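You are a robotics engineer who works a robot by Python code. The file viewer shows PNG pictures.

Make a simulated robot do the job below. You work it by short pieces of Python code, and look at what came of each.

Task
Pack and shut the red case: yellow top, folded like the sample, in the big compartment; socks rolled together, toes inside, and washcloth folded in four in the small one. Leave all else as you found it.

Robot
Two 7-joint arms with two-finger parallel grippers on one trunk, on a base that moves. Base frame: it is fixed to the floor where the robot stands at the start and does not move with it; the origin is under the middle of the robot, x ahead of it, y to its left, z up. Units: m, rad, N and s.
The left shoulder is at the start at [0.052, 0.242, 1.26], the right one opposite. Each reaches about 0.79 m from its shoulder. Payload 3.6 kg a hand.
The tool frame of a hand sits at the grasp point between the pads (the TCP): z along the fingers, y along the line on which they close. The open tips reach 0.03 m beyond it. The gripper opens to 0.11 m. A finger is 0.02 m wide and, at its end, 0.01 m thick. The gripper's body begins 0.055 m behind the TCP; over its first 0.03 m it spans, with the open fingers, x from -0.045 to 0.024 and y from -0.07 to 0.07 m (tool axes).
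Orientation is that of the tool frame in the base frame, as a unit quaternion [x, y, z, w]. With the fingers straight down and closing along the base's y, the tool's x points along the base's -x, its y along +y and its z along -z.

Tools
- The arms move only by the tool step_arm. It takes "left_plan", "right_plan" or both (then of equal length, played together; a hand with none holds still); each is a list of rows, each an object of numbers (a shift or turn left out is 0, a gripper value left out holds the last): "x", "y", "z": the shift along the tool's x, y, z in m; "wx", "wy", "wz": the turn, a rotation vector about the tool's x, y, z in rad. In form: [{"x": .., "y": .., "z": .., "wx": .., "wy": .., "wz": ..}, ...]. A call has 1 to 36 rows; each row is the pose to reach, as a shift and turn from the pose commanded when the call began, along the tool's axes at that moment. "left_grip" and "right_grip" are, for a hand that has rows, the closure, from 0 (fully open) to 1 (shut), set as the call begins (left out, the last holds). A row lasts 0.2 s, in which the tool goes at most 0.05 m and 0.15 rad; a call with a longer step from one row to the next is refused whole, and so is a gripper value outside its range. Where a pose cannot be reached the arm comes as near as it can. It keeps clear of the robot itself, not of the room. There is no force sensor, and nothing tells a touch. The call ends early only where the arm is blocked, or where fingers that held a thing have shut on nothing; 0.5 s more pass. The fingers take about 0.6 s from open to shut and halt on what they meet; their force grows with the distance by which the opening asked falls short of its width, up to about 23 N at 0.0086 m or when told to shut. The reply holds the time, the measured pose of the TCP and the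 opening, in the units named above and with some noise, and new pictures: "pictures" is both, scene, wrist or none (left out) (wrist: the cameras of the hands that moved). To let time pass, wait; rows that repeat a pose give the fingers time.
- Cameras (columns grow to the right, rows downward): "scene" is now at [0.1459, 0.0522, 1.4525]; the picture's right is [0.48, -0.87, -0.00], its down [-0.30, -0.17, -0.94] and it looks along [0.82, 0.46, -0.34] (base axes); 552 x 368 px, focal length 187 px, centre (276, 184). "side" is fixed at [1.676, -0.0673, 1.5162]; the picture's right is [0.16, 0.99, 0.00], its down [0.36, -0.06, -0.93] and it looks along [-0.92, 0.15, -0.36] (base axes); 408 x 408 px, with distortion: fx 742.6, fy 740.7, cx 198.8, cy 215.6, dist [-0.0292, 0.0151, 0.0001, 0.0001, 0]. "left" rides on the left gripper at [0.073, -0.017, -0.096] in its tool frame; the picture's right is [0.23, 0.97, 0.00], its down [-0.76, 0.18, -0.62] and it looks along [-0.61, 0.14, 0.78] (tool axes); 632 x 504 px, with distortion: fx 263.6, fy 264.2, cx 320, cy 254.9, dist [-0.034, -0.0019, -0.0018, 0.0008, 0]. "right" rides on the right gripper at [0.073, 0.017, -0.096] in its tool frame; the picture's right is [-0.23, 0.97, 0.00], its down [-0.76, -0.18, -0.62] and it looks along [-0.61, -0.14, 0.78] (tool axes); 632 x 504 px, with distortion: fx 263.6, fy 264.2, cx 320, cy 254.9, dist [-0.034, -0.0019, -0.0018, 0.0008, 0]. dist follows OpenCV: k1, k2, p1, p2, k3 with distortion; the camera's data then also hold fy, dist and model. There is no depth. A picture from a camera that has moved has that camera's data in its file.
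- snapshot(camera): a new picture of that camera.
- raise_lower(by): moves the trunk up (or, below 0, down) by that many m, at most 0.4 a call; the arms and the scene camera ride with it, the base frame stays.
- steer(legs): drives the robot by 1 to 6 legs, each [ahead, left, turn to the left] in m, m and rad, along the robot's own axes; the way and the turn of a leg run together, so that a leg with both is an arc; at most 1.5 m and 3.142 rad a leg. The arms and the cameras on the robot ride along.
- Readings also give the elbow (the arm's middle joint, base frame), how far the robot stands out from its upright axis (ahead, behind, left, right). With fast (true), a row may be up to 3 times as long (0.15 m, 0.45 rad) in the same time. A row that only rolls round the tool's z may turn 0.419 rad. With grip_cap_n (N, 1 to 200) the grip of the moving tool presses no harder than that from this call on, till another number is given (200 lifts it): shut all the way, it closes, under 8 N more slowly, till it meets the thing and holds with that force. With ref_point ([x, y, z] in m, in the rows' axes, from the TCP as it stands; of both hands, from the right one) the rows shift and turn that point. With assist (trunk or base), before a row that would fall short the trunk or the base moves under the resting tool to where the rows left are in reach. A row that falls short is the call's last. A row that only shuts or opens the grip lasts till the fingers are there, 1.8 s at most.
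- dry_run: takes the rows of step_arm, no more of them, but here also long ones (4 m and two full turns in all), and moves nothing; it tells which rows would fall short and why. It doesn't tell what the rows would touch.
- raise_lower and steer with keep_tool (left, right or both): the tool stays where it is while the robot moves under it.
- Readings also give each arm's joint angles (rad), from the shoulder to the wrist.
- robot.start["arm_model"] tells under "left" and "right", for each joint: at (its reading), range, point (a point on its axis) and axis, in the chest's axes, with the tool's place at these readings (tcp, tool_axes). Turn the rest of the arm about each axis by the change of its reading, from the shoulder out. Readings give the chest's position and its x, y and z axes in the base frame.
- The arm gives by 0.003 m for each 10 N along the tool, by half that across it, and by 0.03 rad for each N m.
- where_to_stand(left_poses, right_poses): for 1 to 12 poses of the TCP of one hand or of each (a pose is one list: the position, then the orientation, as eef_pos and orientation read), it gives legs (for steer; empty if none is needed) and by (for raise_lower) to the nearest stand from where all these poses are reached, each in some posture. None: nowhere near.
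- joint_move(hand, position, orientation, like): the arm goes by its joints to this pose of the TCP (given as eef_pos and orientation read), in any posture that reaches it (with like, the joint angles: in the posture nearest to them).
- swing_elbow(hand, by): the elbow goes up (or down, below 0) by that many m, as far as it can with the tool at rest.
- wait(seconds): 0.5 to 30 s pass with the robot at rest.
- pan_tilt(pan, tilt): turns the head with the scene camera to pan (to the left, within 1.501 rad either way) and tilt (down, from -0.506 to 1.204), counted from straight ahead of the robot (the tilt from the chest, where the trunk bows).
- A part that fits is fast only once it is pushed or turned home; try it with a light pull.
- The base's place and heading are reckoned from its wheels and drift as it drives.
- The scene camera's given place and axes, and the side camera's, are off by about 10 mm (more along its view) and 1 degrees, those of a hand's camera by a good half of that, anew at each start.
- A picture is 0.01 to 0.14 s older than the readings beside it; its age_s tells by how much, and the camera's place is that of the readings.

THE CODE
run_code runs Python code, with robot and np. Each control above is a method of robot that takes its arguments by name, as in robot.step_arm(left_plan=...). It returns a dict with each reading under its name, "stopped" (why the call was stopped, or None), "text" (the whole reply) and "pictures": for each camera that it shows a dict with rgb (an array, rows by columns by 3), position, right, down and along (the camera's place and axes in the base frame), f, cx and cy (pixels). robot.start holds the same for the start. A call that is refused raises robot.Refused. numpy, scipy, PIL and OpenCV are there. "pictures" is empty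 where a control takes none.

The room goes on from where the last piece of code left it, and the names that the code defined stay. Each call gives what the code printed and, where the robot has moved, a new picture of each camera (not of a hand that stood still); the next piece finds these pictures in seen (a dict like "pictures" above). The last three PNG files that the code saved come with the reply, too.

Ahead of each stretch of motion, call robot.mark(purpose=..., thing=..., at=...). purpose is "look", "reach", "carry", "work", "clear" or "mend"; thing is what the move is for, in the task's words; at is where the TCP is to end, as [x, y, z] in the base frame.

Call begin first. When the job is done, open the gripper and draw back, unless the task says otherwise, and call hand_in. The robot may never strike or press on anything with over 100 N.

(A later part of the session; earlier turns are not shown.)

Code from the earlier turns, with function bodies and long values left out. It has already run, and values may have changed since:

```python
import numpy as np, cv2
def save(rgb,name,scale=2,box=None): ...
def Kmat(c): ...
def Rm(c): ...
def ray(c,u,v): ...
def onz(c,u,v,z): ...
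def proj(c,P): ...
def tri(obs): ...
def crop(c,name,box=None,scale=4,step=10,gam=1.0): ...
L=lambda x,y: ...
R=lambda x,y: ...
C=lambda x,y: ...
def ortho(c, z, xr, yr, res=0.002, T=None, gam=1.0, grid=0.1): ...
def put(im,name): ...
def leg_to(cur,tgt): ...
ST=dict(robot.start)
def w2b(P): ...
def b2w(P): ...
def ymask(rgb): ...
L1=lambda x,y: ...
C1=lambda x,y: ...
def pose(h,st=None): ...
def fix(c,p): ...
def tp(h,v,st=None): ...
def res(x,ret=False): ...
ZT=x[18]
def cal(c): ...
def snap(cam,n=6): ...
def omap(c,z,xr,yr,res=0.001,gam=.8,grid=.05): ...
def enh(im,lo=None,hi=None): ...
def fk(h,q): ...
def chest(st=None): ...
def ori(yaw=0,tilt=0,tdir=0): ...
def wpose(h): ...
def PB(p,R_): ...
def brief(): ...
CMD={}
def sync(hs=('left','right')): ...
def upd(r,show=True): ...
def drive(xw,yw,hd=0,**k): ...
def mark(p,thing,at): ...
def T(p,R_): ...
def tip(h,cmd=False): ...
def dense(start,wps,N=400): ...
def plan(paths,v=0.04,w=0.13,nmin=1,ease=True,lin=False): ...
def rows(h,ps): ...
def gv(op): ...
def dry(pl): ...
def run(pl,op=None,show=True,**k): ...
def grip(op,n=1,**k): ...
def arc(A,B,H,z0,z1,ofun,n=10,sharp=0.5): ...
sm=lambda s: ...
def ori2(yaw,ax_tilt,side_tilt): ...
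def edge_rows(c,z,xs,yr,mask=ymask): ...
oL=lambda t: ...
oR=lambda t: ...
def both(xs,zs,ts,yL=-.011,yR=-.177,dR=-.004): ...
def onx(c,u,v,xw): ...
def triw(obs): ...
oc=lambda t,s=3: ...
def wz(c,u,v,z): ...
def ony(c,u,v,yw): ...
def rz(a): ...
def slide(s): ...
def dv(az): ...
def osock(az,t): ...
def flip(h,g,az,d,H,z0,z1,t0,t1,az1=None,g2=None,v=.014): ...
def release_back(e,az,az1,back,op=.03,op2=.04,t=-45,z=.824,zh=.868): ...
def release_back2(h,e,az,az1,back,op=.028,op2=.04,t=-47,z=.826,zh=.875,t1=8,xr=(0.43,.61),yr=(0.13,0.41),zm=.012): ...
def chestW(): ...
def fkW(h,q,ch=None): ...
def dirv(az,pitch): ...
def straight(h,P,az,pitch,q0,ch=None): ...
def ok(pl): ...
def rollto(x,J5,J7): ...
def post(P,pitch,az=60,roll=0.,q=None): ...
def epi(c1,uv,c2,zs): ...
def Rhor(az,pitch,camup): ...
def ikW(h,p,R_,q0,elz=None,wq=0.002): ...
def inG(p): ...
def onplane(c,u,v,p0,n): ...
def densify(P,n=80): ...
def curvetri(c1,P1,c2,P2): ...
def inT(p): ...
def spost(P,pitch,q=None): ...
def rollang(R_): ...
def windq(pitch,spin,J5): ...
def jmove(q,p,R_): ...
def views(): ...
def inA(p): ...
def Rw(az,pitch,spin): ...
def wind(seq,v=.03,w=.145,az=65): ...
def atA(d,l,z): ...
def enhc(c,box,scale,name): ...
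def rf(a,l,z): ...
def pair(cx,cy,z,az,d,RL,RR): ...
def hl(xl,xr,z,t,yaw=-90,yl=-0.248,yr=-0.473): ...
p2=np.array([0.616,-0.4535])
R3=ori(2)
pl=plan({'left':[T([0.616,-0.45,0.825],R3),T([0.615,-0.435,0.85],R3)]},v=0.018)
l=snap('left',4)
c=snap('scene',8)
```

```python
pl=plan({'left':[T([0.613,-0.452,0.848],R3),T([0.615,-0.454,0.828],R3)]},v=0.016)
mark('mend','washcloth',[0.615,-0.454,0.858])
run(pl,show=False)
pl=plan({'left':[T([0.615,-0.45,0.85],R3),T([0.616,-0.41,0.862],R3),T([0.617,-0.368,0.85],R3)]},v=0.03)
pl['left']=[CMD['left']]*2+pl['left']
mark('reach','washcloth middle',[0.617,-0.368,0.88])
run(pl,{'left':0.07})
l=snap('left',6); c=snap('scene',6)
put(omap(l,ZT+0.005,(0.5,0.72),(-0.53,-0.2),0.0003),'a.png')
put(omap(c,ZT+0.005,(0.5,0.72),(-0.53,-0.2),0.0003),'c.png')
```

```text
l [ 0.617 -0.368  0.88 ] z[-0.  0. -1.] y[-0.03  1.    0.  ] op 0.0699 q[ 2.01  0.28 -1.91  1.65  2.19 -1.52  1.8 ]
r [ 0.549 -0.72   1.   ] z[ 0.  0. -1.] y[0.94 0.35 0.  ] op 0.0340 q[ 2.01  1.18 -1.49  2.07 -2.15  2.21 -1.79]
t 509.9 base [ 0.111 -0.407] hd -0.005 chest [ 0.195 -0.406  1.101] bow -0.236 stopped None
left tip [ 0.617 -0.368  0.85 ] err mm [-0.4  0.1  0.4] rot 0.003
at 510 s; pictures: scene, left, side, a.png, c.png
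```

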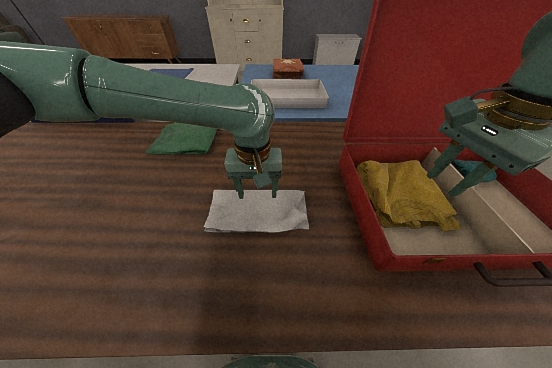

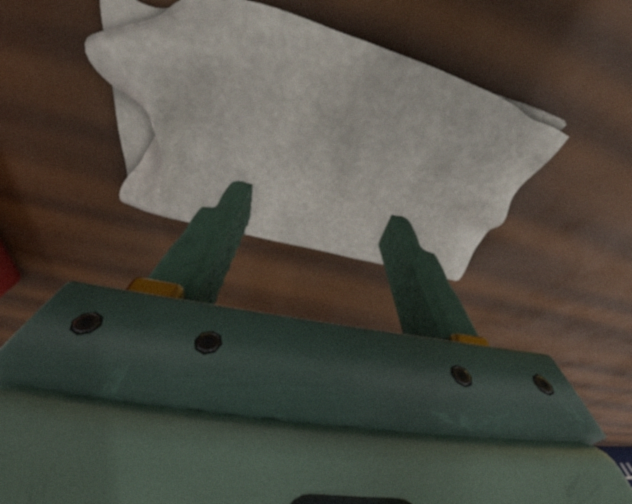

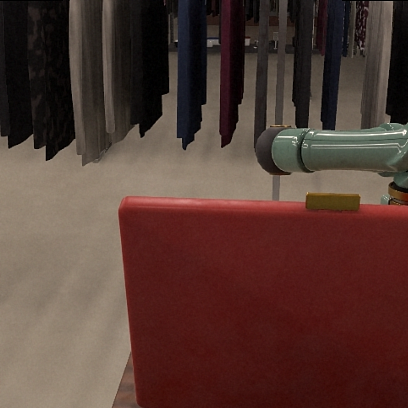

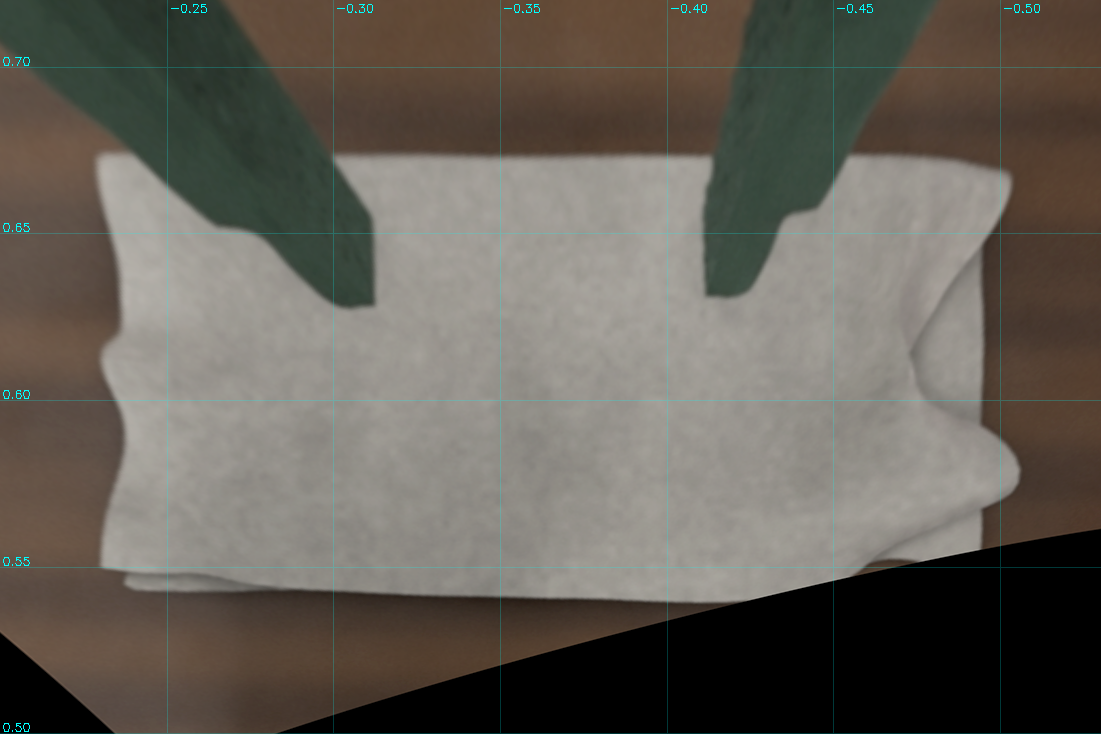

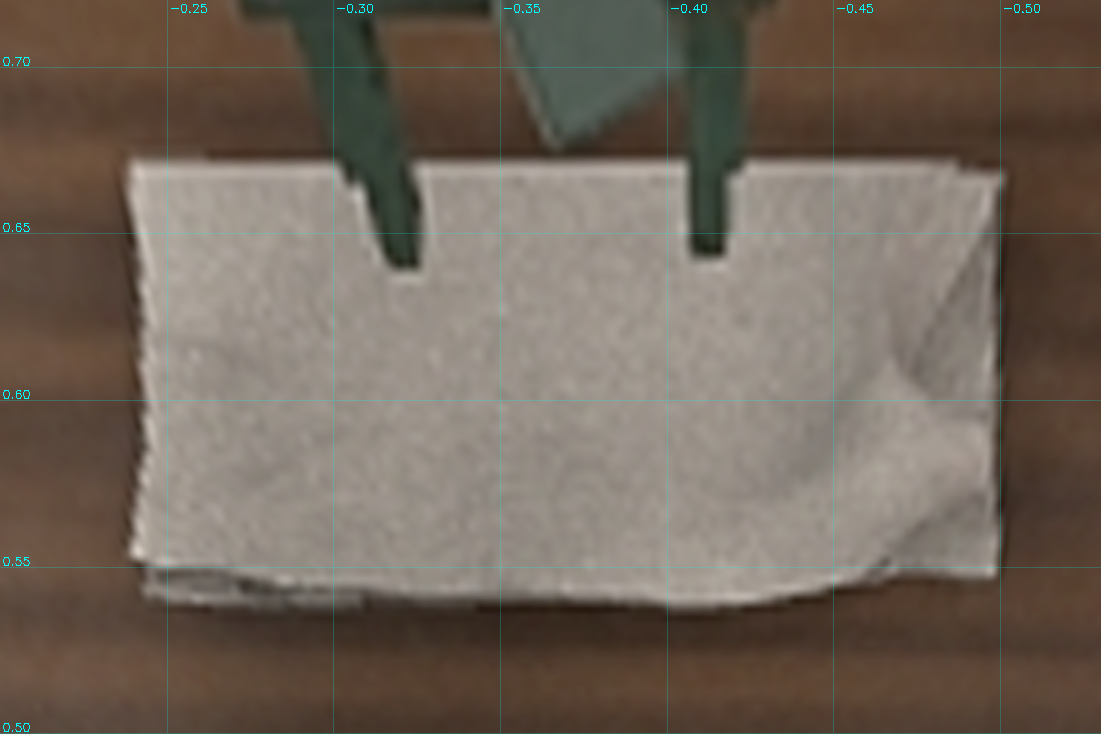

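```python
p3=np.array([0.614,-0.3655]); R4=ori(0)
pl=plan({'left':[T([*p3,0.83],R4),T([*p3,0.8003],R4)]},v=0.022)
mark('reach','washcloth middle',[*p3,0.83])
run(pl)
mark('work','washcloth',[*p3,0.83])
grip({'left':0.0})
l=snap('left',4); crop(l,'a.png',(120,20,560,320),3,10)
c=snap('scene',8); crop(c,'b.png',(190,160,330,250),8,10)
```

```text
l [ 0.613 -0.366  0.834] z[-0.  0. -1.] y[-0.  1.  0.] op 0.0699 q[ 1.91  0.27 -1.94  1.64  2.07 -1.46  1.76]
r [ 0.549 -0.72   1.   ] z[ 0. -0. -1.] y[0.94 0.35 0.  ] op 0.0340 q[ 2.01  1.18 -1.49  2.07 -2.15  2.2  -1.79]
t 511.2 base [ 0.111 -0.407] hd -0.005 chest [ 0.194 -0.406  1.101] bow -0.235 stopped None
left tip [ 0.613 -0.366  0.804] err mm [-0.7 -0.4  3.7] rot 0.005
l [ 0.613 -0.366  0.835] z[ 0.01 -0.   -1.  ] y[-0.  1. -0.] op 0.0115 q[ 1.92  0.28 -1.93  1.65  2.06 -1.45  1.77]
r [ 0.549 -0.72   1.   ] z[ 0. -0. -1.] y[0.94 0.35 0.  ] op 0.0340 q[ 2.01  1.18 -1.49  2.07 -2.15  2.21 -1.79]
t 513.5 base [ 0.111 -0.407] hd -0.005 chest [ 0.194 -0.406  1.101] bow -0.235 stopped None
left tip [ 0.613 -0.366  0.805] err mm [-1.  -0.4  4.2] rot 0.008
at 514 s; pictures: scene, left, side, a.png, b.png
```

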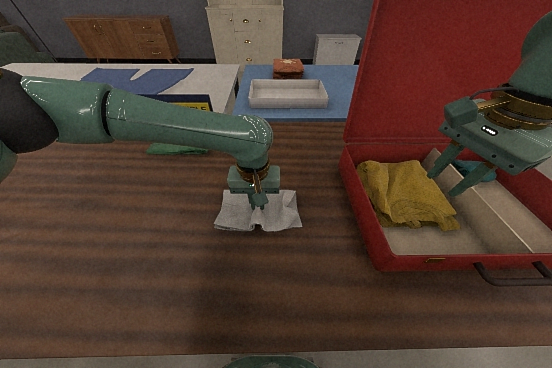

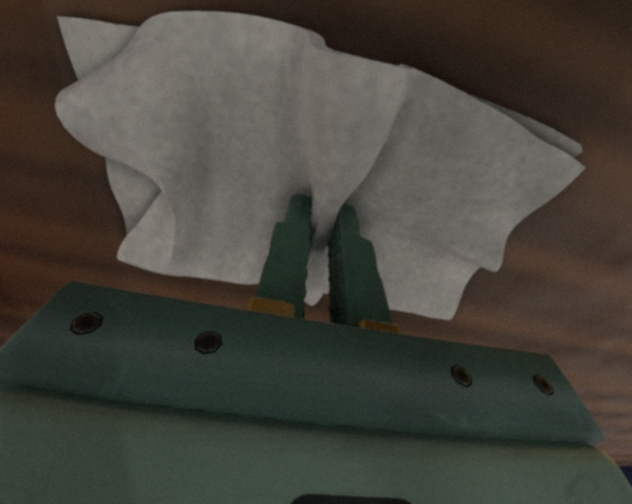

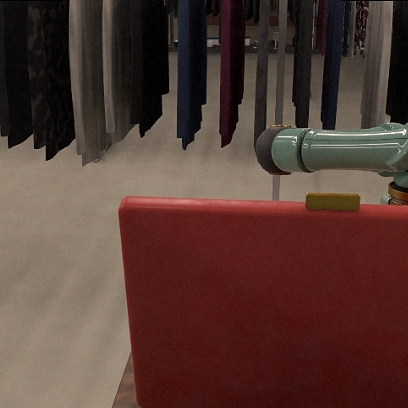

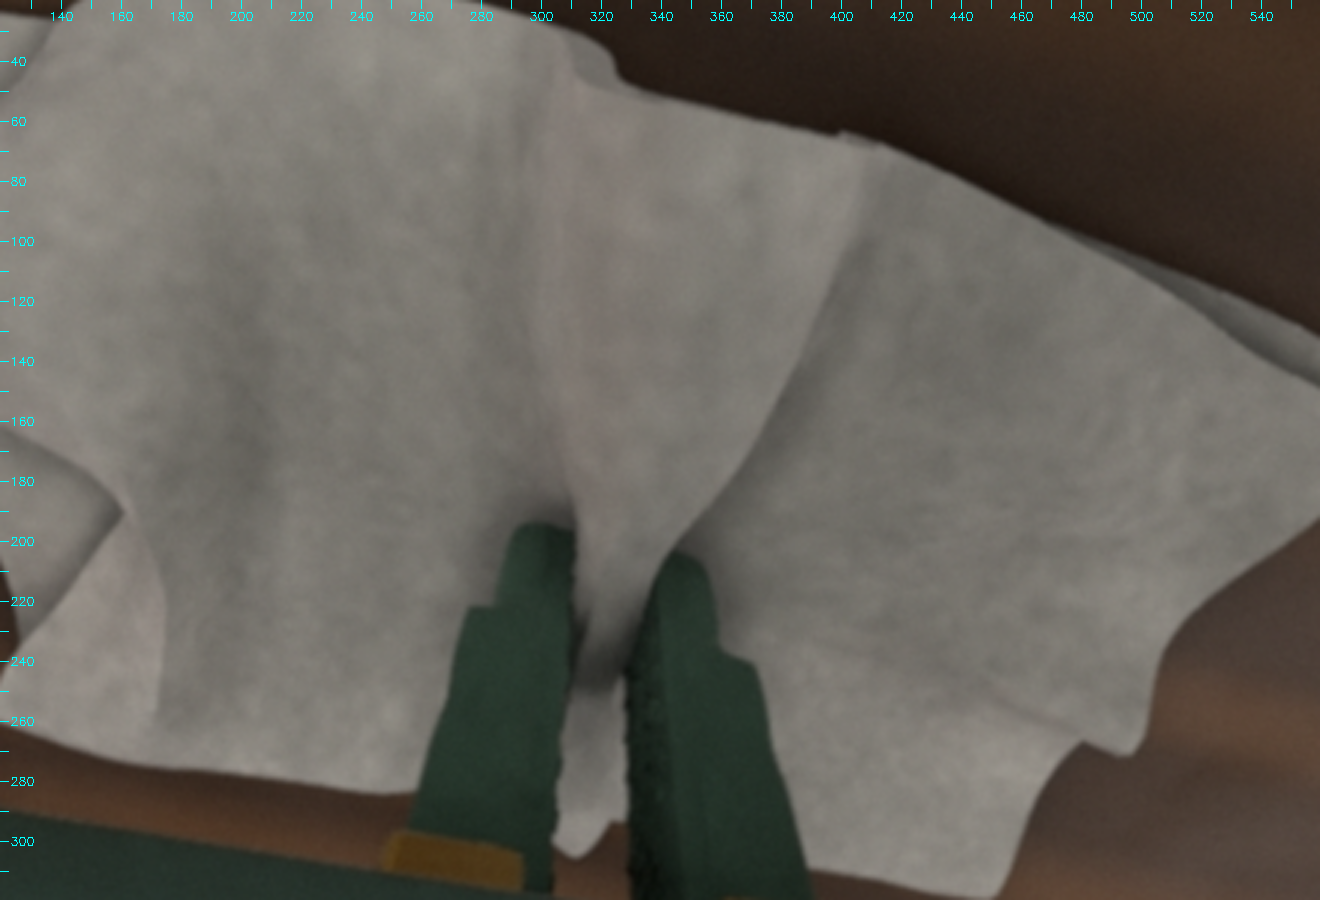

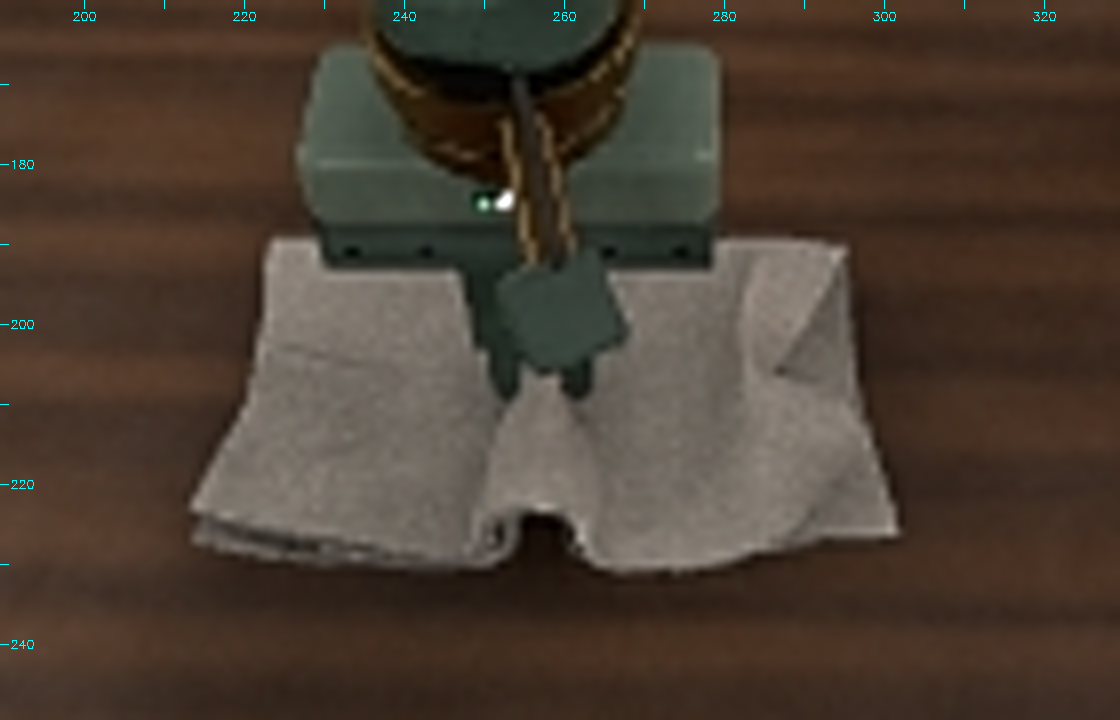

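```python
print(ST['stands out'])
print([ (j['range']) for j in robot.start['arm_model']['right']['joints']] if 'joints' in robot.start['arm_model']['right'] else list(robot.start['arm_model']['right'].keys()))
c=snap('scene',4); crop(c,'a.png',(180,320,380,368),6,10,0.7)
for z in (0.1,0.2,0.3,0.4): print(z,wz(c,275,355,z),wz(c,232,358,z),wz(c,318,358,z))
```

```text
[0.55, 0.29, 0.37, 0.58]
['at', 'range', 'point', 'axis', 'slides', 'tcp', 'tool_axes']
0.1 [ 0.305 -0.42   0.1  ] [ 0.296 -0.231  0.1  ] [ 0.295 -0.609  0.1  ]
0.2 [ 0.307 -0.419  0.2  ] [ 0.299 -0.248  0.2  ] [ 0.298 -0.591  0.2  ]
0.3 [ 0.309 -0.419  0.3  ] [ 0.302 -0.264  0.3  ] [ 0.3   -0.574  0.3  ]
0.4 [ 0.311 -0.418  0.4  ] [ 0.304 -0.28   0.4  ] [ 0.303 -0.557  0.4  ]
at 514 s; pictures: a.png
```

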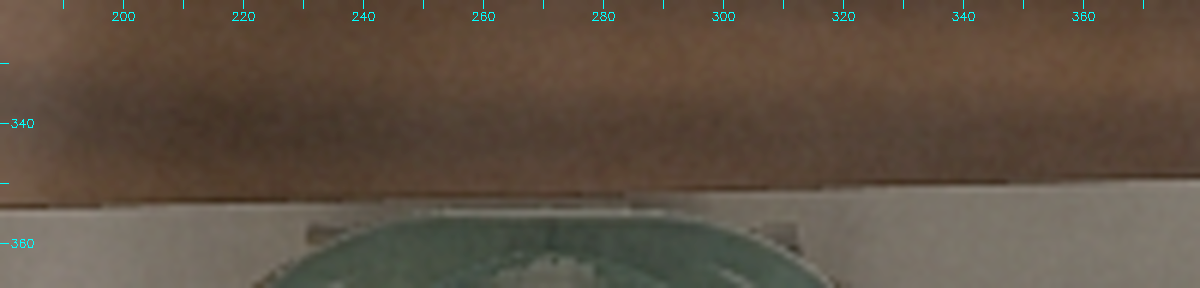

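```python
pl=plan({'left':[T([0.614,-0.3655,0.86],R4),T([0.612,-0.37,0.925],ori(-4)),T([0.59,-0.405,0.98],ori(-50)),T([0.57,-0.437,1.0],ori(-90))]},v=0.028,w=0.12)
r=robot.dry_run(**{h+'_plan':rows(h,ps) for h,ps in pl.items()}); print(r['text'][:300])
if 'every row' in r['text']:
    mark('carry','washcloth',[0.57,-0.437,1.03])
    run(pl)
    l=snap('left',4); crop(l,'a.png',(160,40,500,320),3,10)
    c=snap('scene',8); crop(c,'b.png',(220,110,360,220),8,10)
    r_=snap('right',4); crop(r_,'c.png',None,2,20)
```

```text
every row is in reach
l [ 0.57  -0.438  1.03 ] z[ 0.  0. -1.] y[ 1. -0.  0.] op 0.0103 q[ 2.05  0.12 -1.46  1.58  2.54 -2.11  0.64]
r [ 0.549 -0.72   1.   ] z[ 0. -0. -1.] y[0.94 0.35 0.  ] op 0.0340 q[ 1.97  1.18 -1.45  2.07 -2.17  2.23 -1.8 ]
t 517.6 base [ 0.111 -0.407] hd -0.005 chest [ 0.195 -0.406  1.102] bow -0.235 stopped None
left tip [ 0.57  -0.438  1.   ] err mm [-0.4 -0.7  0.3] rot 0.002
at 519 s; pictures: scene, left, side, a.png, b.png, c.png
```

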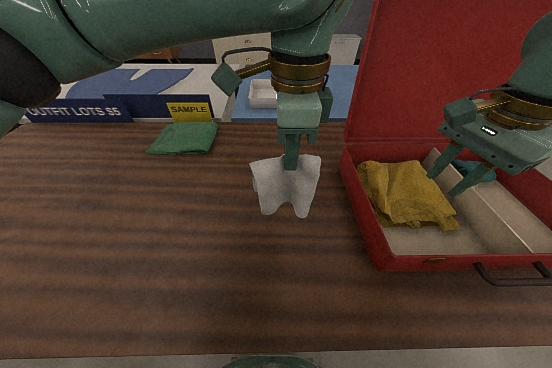

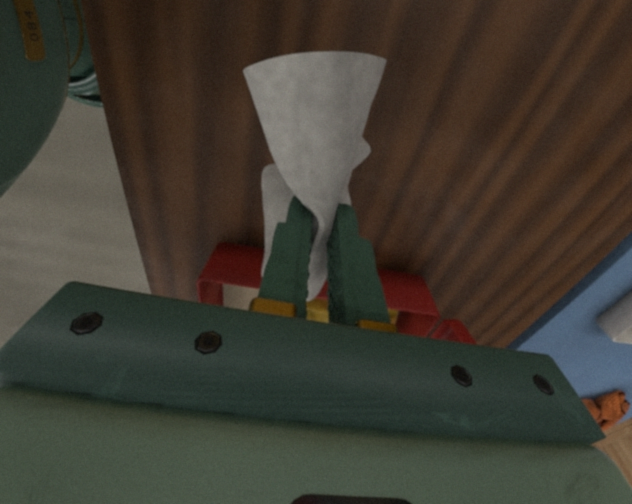

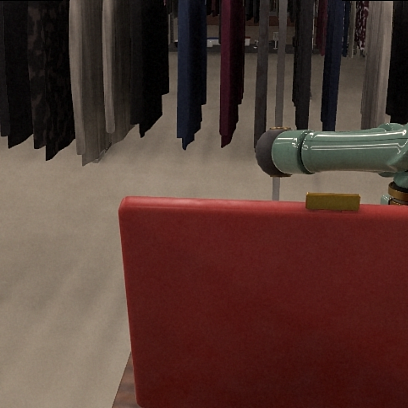

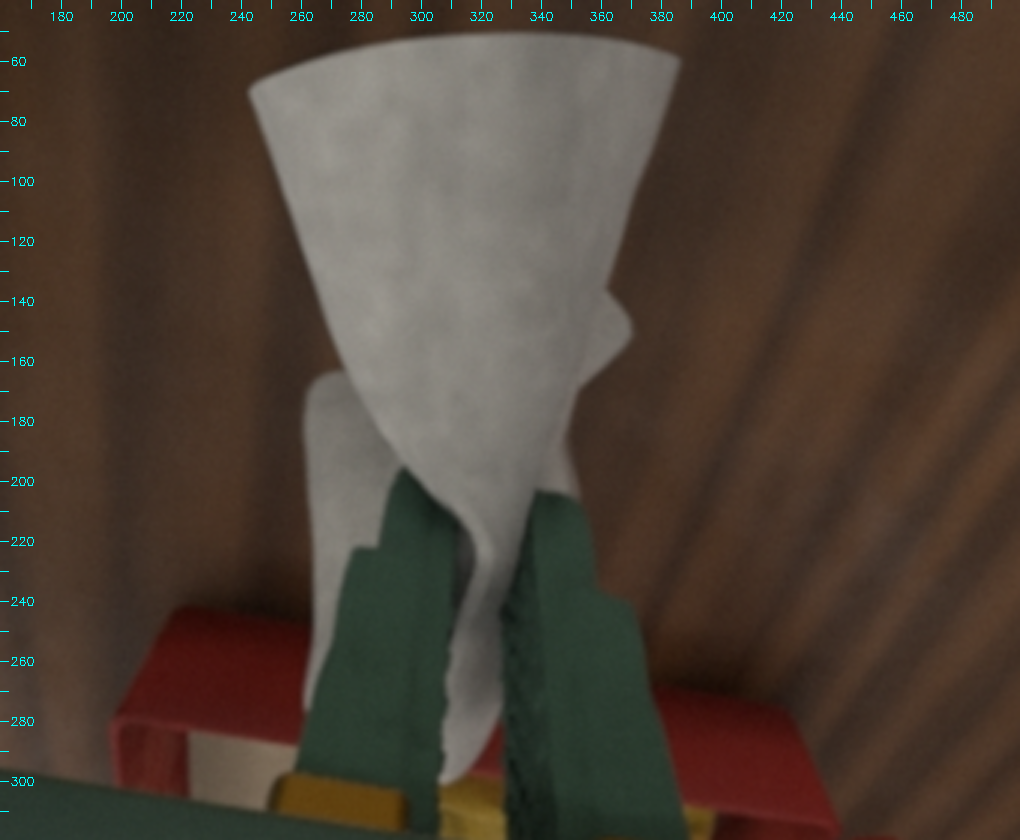

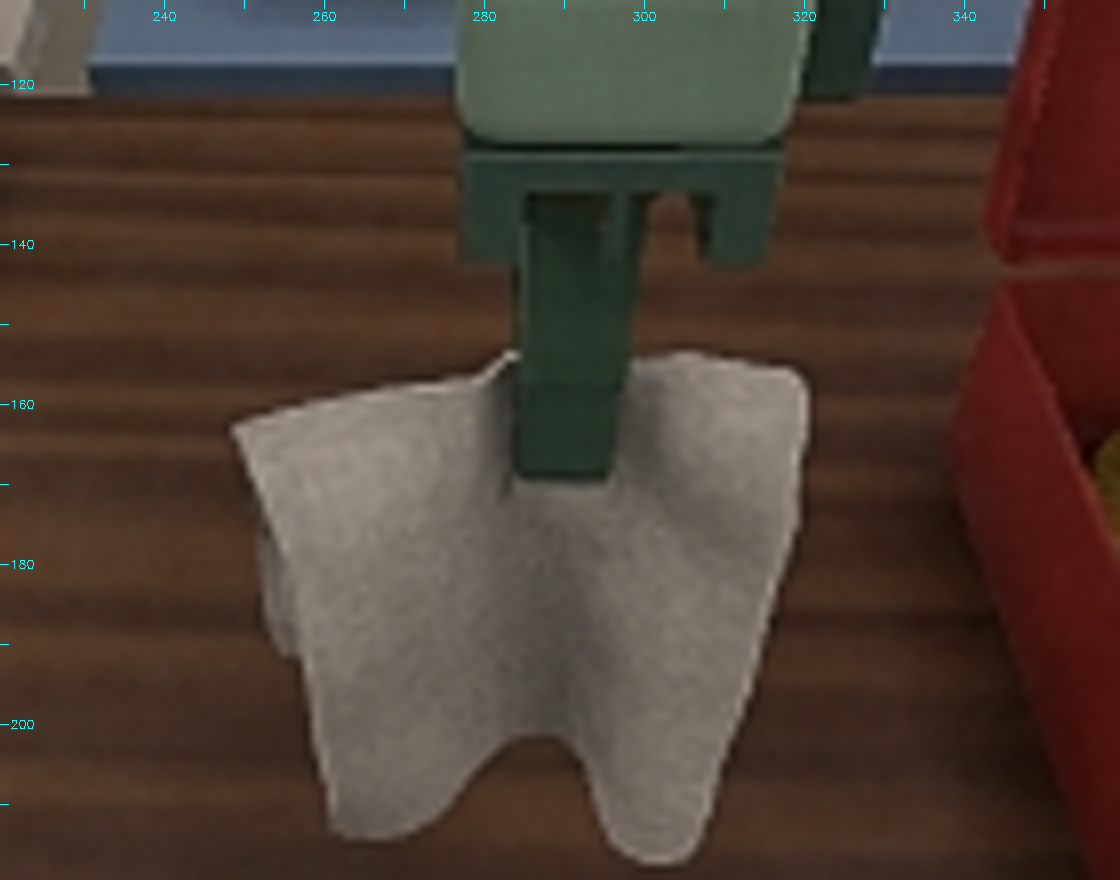

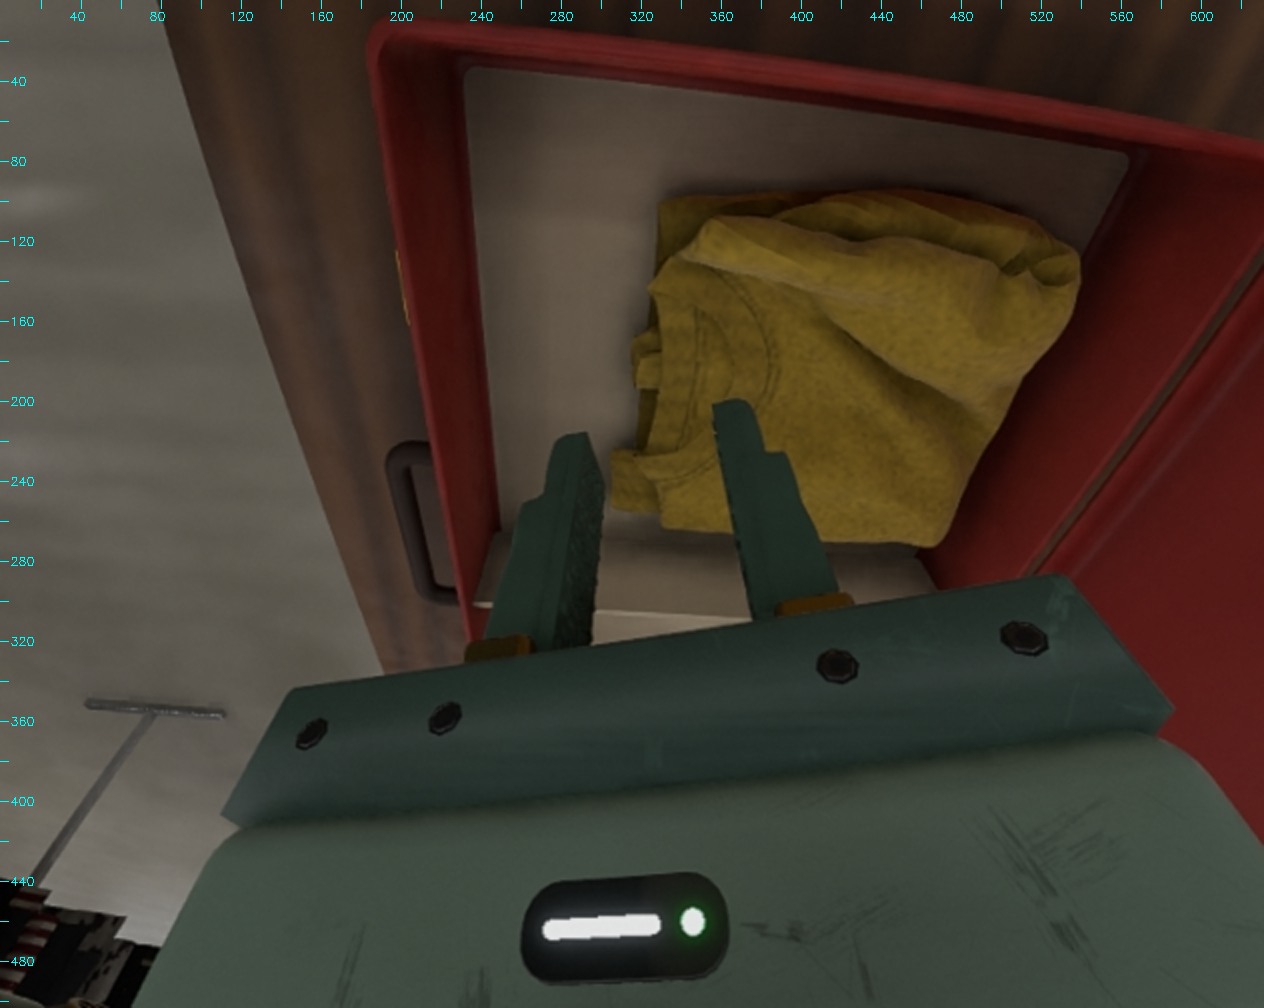

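```python
for x in (0.52,0.535,0.55): print(x,onx(c,265,214,x),onx(c,302,217,x))
print(triw([(c,265,214),(l,266,165)]),triw([(c,249,163),(l,243,69)]),triw([(c,255,191),(l,371,150)]))
```

```text
0.52 [ 0.52  -0.397  0.913] [ 0.52  -0.469  0.902]
0.535 [ 0.535 -0.395  0.889] [ 0.535 -0.473  0.878]
0.55 [ 0.55  -0.394  0.866] [ 0.55  -0.477  0.853]
(array([ 0.521, -0.418,  0.938]), [array([11.5, -7.7]), array([-13.9, -38.7])]) (array([ 0.535, -0.377,  1.031]), [array([ 0.8, -0.2]), array([-0.7, -5.3])]) (array([ 0.587, -0.395,  0.927]), [array([10.2, -7.8]), array([-11.5, -40.9])])
at 519 s; pictures: none, as the robot has not moved
```

```python
mark('carry','washcloth',[0.56,-1.0,1.03])
r=drive(0.095,-0.97,0.0); brief()
c=snap('scene',8); l=snap('left',4); r_=snap('right',4)
crop(c,'a.png',None,2,20)
put(omap(c,0.875,(0.38,0.9),(-1.2,-0.55),0.0007),'b.png')
crop(l,'c.png',(100,20,540,340),3,10)
```

```text
l [ 0.552 -1.005  1.031] z[ 0.  0. -1.] y[ 1. -0.  0.] op 0.0103 q[ 2.05  0.13 -1.46  1.58  2.54 -2.1   0.64]
r [ 0.531 -1.288  1.   ] z[ 0. -0. -1.] y[0.94 0.34 0.  ] op 0.0340 q[ 1.97  1.18 -1.45  2.07 -2.17  2.23 -1.8 ]
t 523.2 base [ 0.094 -0.971] hd -0.014 chest [ 0.177 -0.973  1.101] bow -0.235 stopped None
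l [ 0.552 -1.005  1.031] z[ 0.  0. -1.] y[ 1. -0.  0.] op 0.0103 q[ 2.05  0.13 -1.46  1.58  2.54 -2.1   0.64]
r [ 0.531 -1.288  1.   ] z[ 0. -0. -1.] y[0.94 0.34 0.  ] op 0.0340 q[ 1.97  1.18 -1.45  2.07 -2.17  2.23 -1.8 ]
t 523.2 base [ 0.094 -0.971] hd -0.014 chest [ 0.177 -0.973  1.101] bow -0.235 stopped None
at 525 s; pictures: scene, right, left, side, a.png, b.png, c.png
```

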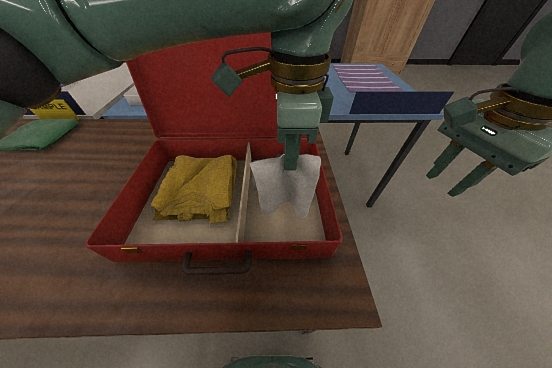

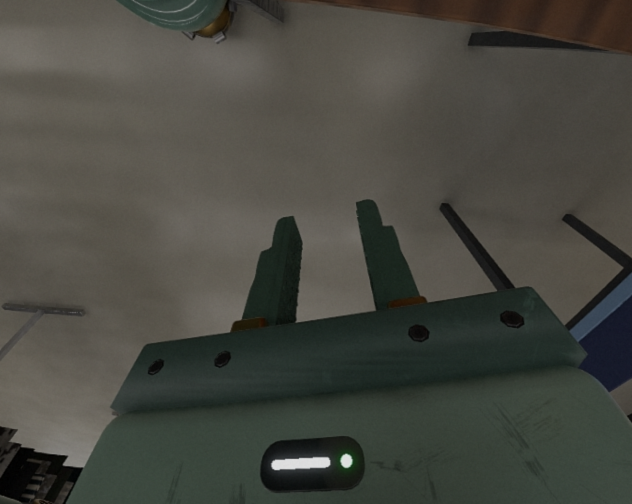

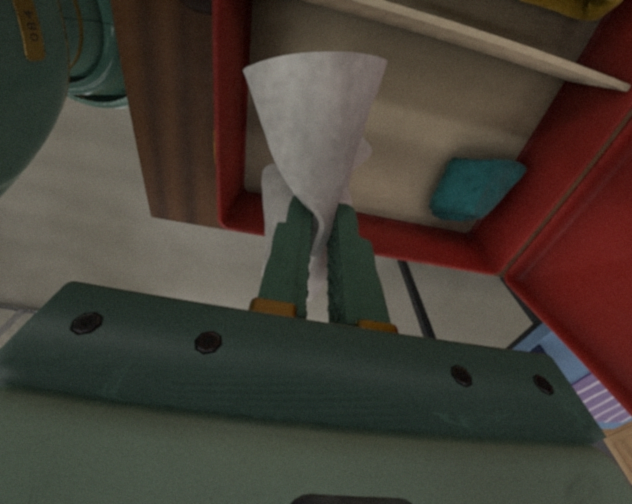

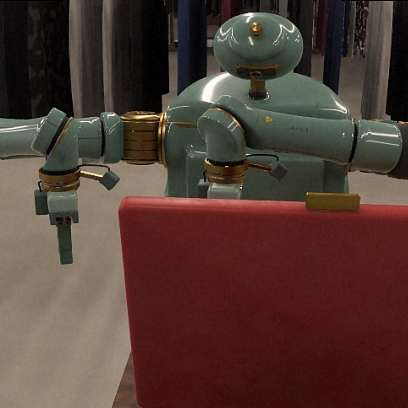

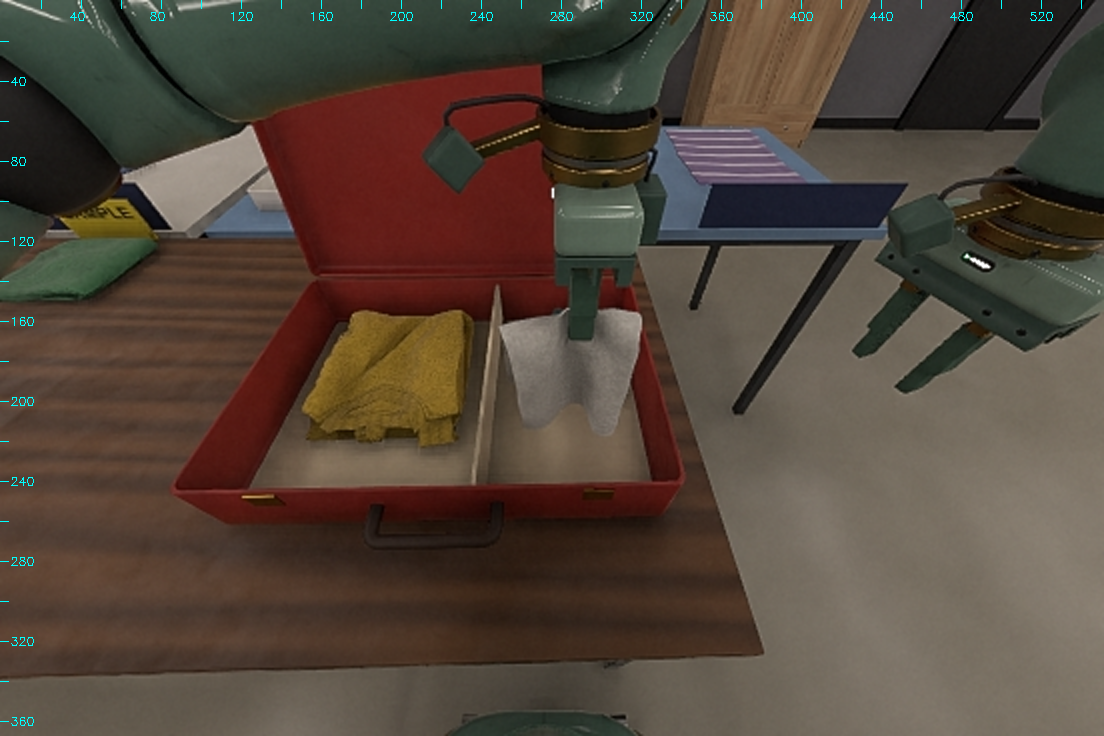

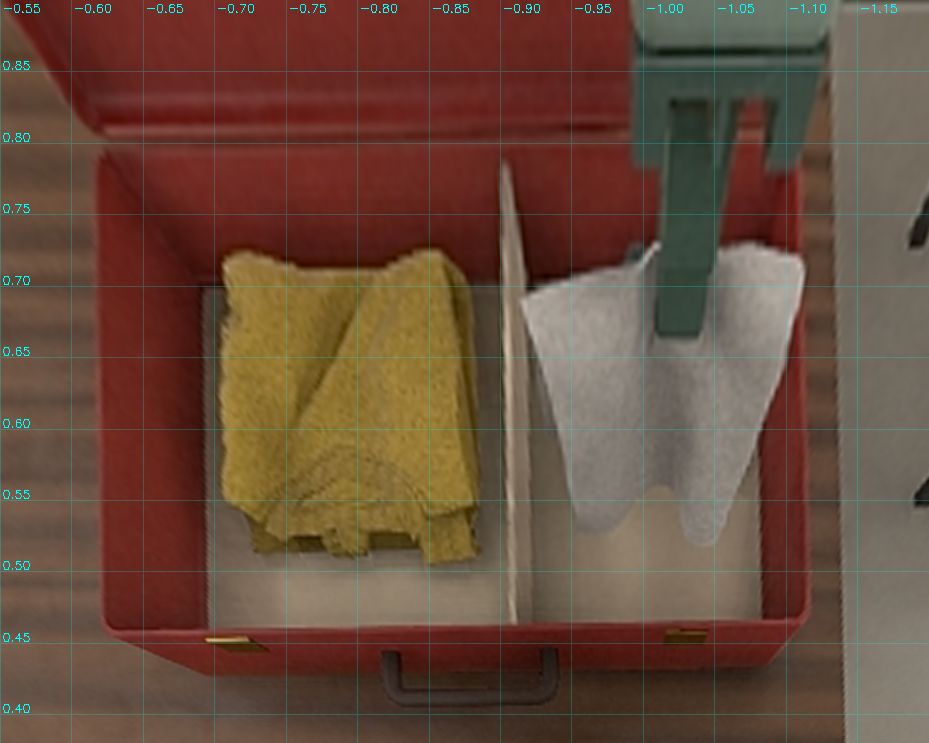

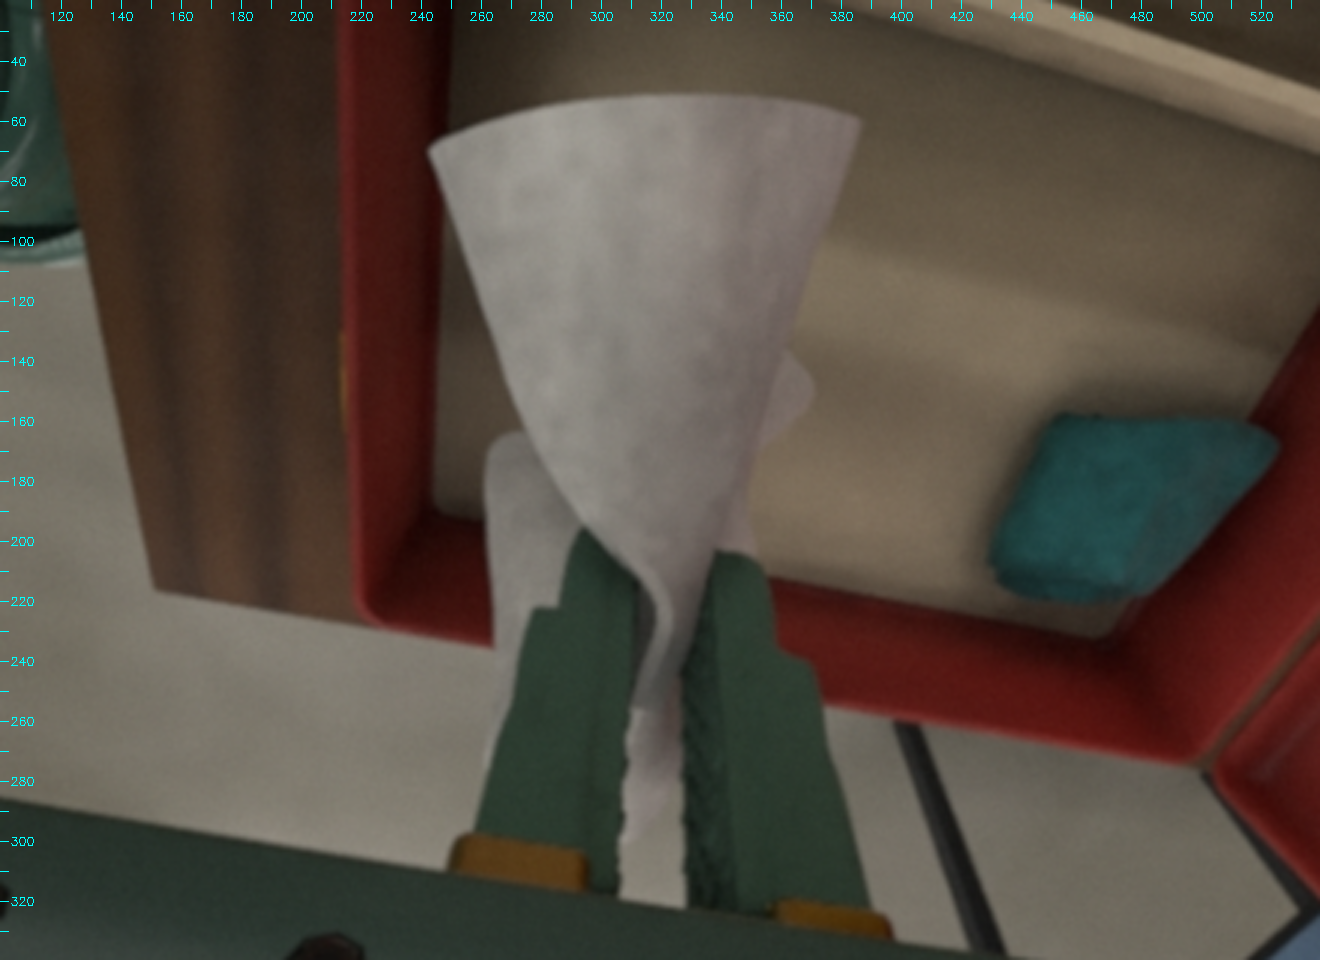

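```python
Y=-1.014
oo=lambda t: ori(-90,t,180)
pl=plan({'left':[T([0.522,Y,0.94],oo(3)),T([0.53,Y,0.905],oo(7)),T([0.575,Y,0.872],oo(12)),T([0.62,Y,0.842],oo(14)),T([0.648,Y,0.826],oo(14))]},v=0.024,w=0.1)
r=robot.dry_run(**{h+'_plan':rows(h,ps) for h,ps in pl.items()}); print(r['text'][:400])
```

```text
every row is in reach
at 525 s; pictures: scene, side
```

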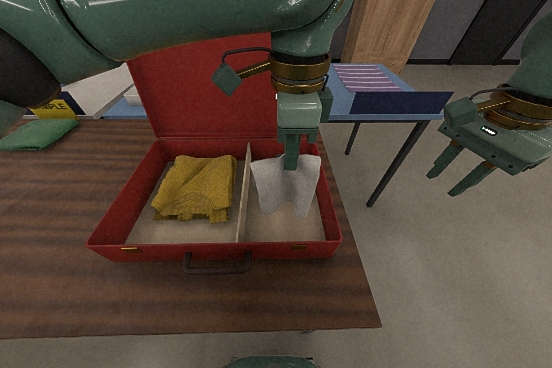

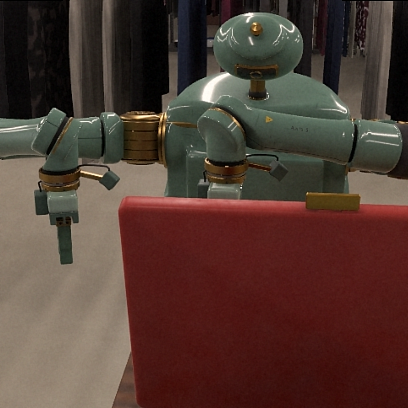

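```python
mark('carry','washcloth',[0.655,Y,0.855])
run(pl)
c=snap('scene',8); l=snap('left',4)
crop(c,'a.png',(230,130,350,260),8,10)
crop(l,'c.png',(60,0,540,340),2.5 if 0 else 3,10)
```

```text
l [ 0.655 -1.014  0.855] z[-0.24 -0.   -0.97] y[ 0.97 -0.   -0.24] op 0.0103 q[ 1.65 -0.14 -1.45  0.76  2.27 -2.1   0.06]
r [ 0.531 -1.289  1.   ] z[ 0. -0. -1.] y[0.94 0.34 0.  ] op 0.0340 q[ 1.97  1.18 -1.45  2.07 -2.17  2.23 -1.8 ]
t 528.3 base [ 0.094 -0.971] hd -0.014 chest [ 0.177 -0.974  1.102] bow -0.235 stopped None
left tip [ 0.648 -1.014  0.826] err mm [-0.1 -0.2 -0.4] rot 0.004
at 531 s; pictures: scene, left, side, a.png, c.png
```

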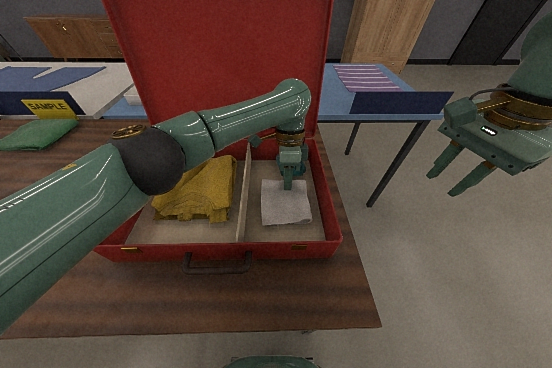

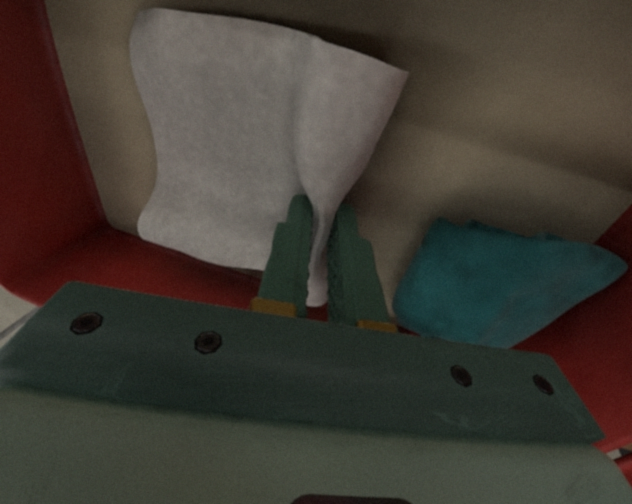

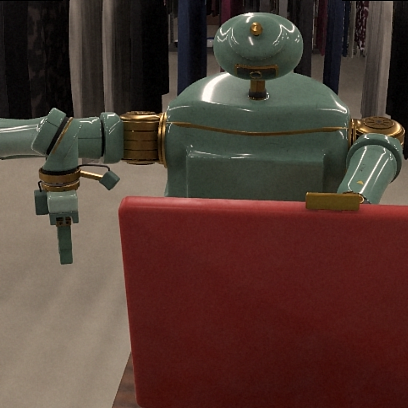

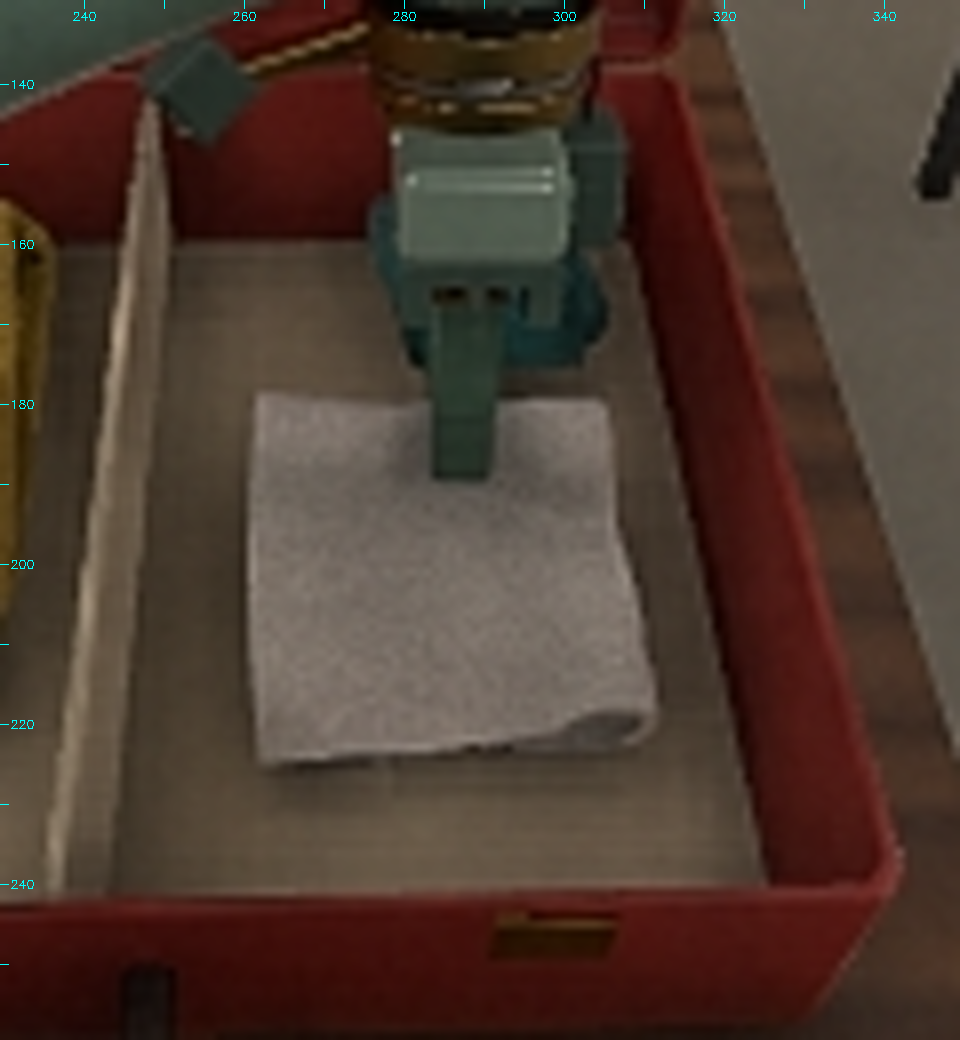

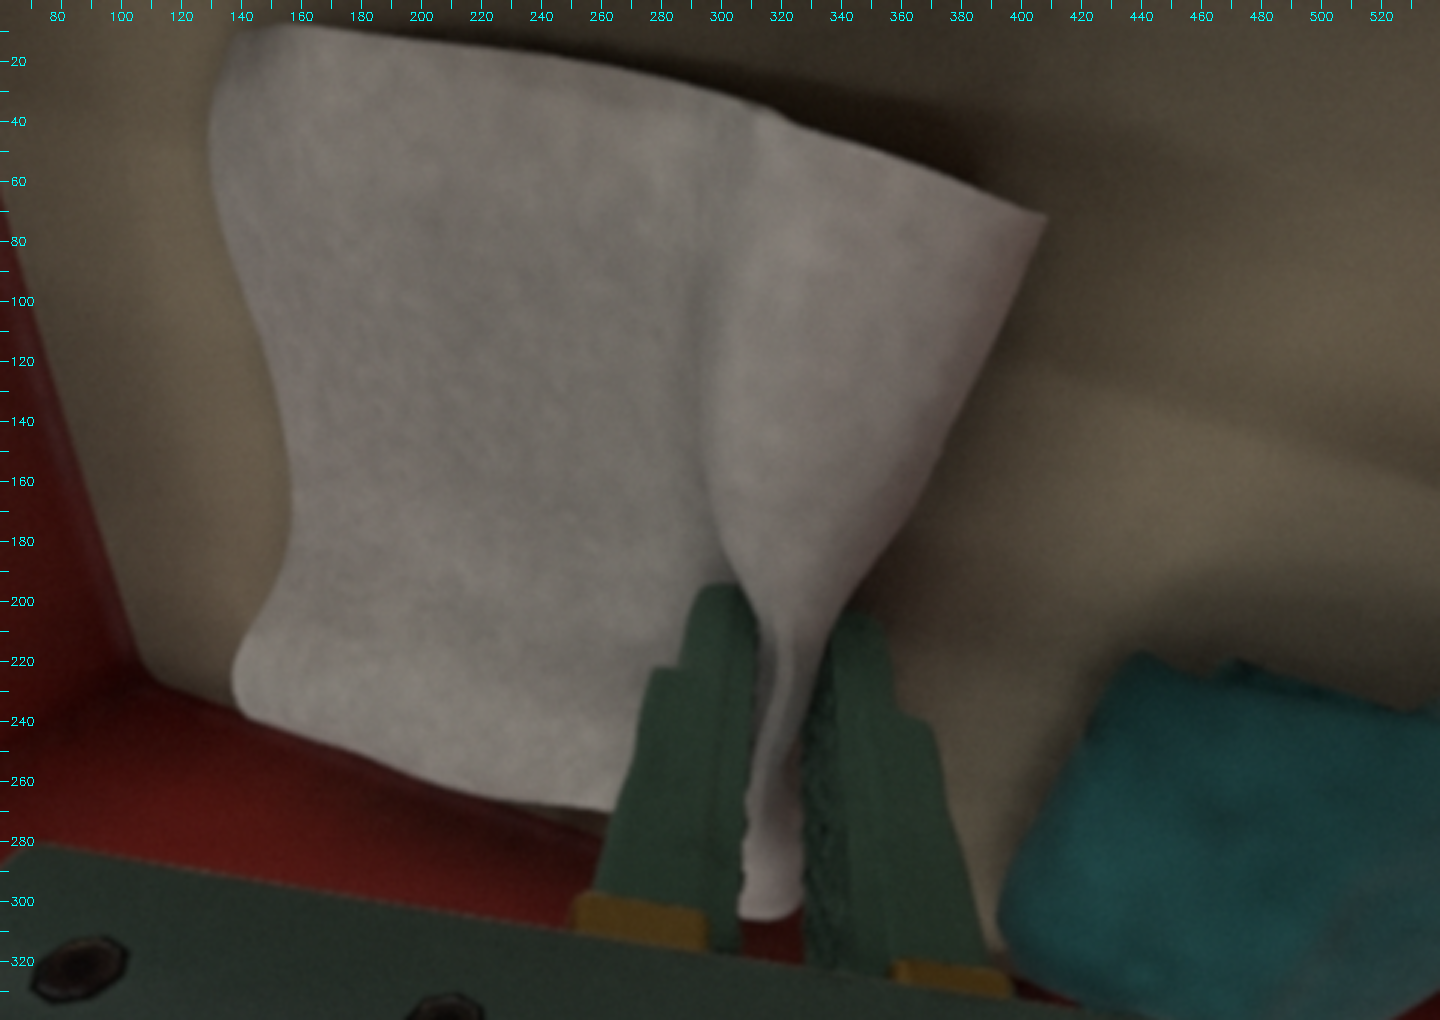

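```python
pl=plan({'left':[T([0.648,Y,0.828],oo(14)),T([0.652,Y,0.87],oo(11)),T([0.63,-0.985,0.905],oo(5)),T([0.60,-0.93,0.915],oo(0))]},v=0.03,w=0.1)
pl['left']=[CMD['left']]*3+pl['left']
mark('clear','washcloth',[0.60,-0.93,0.945])
run(pl,{'left':0.06})
c=snap('scene',10); l=snap('left',8)
crop(c,'a.png',(230,130,350,260),8,10)
crop(l,'c.png',(160,80,520,330),4,10,0.8)
```

```text
l [ 0.599 -0.931  0.945] z[ 0. -0. -1.] y[1. 0. 0.] op 0.0601 q[ 1.82  0.34 -1.47  1.66  2.29 -2.06  0.46]
r [ 0.531 -1.289  1.   ] z[ 0.  0. -1.] y[0.94 0.34 0.  ] op 0.0340 q[ 1.97  1.18 -1.45  2.07 -2.17  2.23 -1.8 ]
t 534.1 base [ 0.094 -0.971] hd -0.014 chest [ 0.177 -0.974  1.101] bow -0.235 stopped None
left tip [ 0.599 -0.931  0.915] err mm [-0.9 -1.   0.1] rot 0.002
at 534 s; pictures: scene, left, side, a.png, c.png
```

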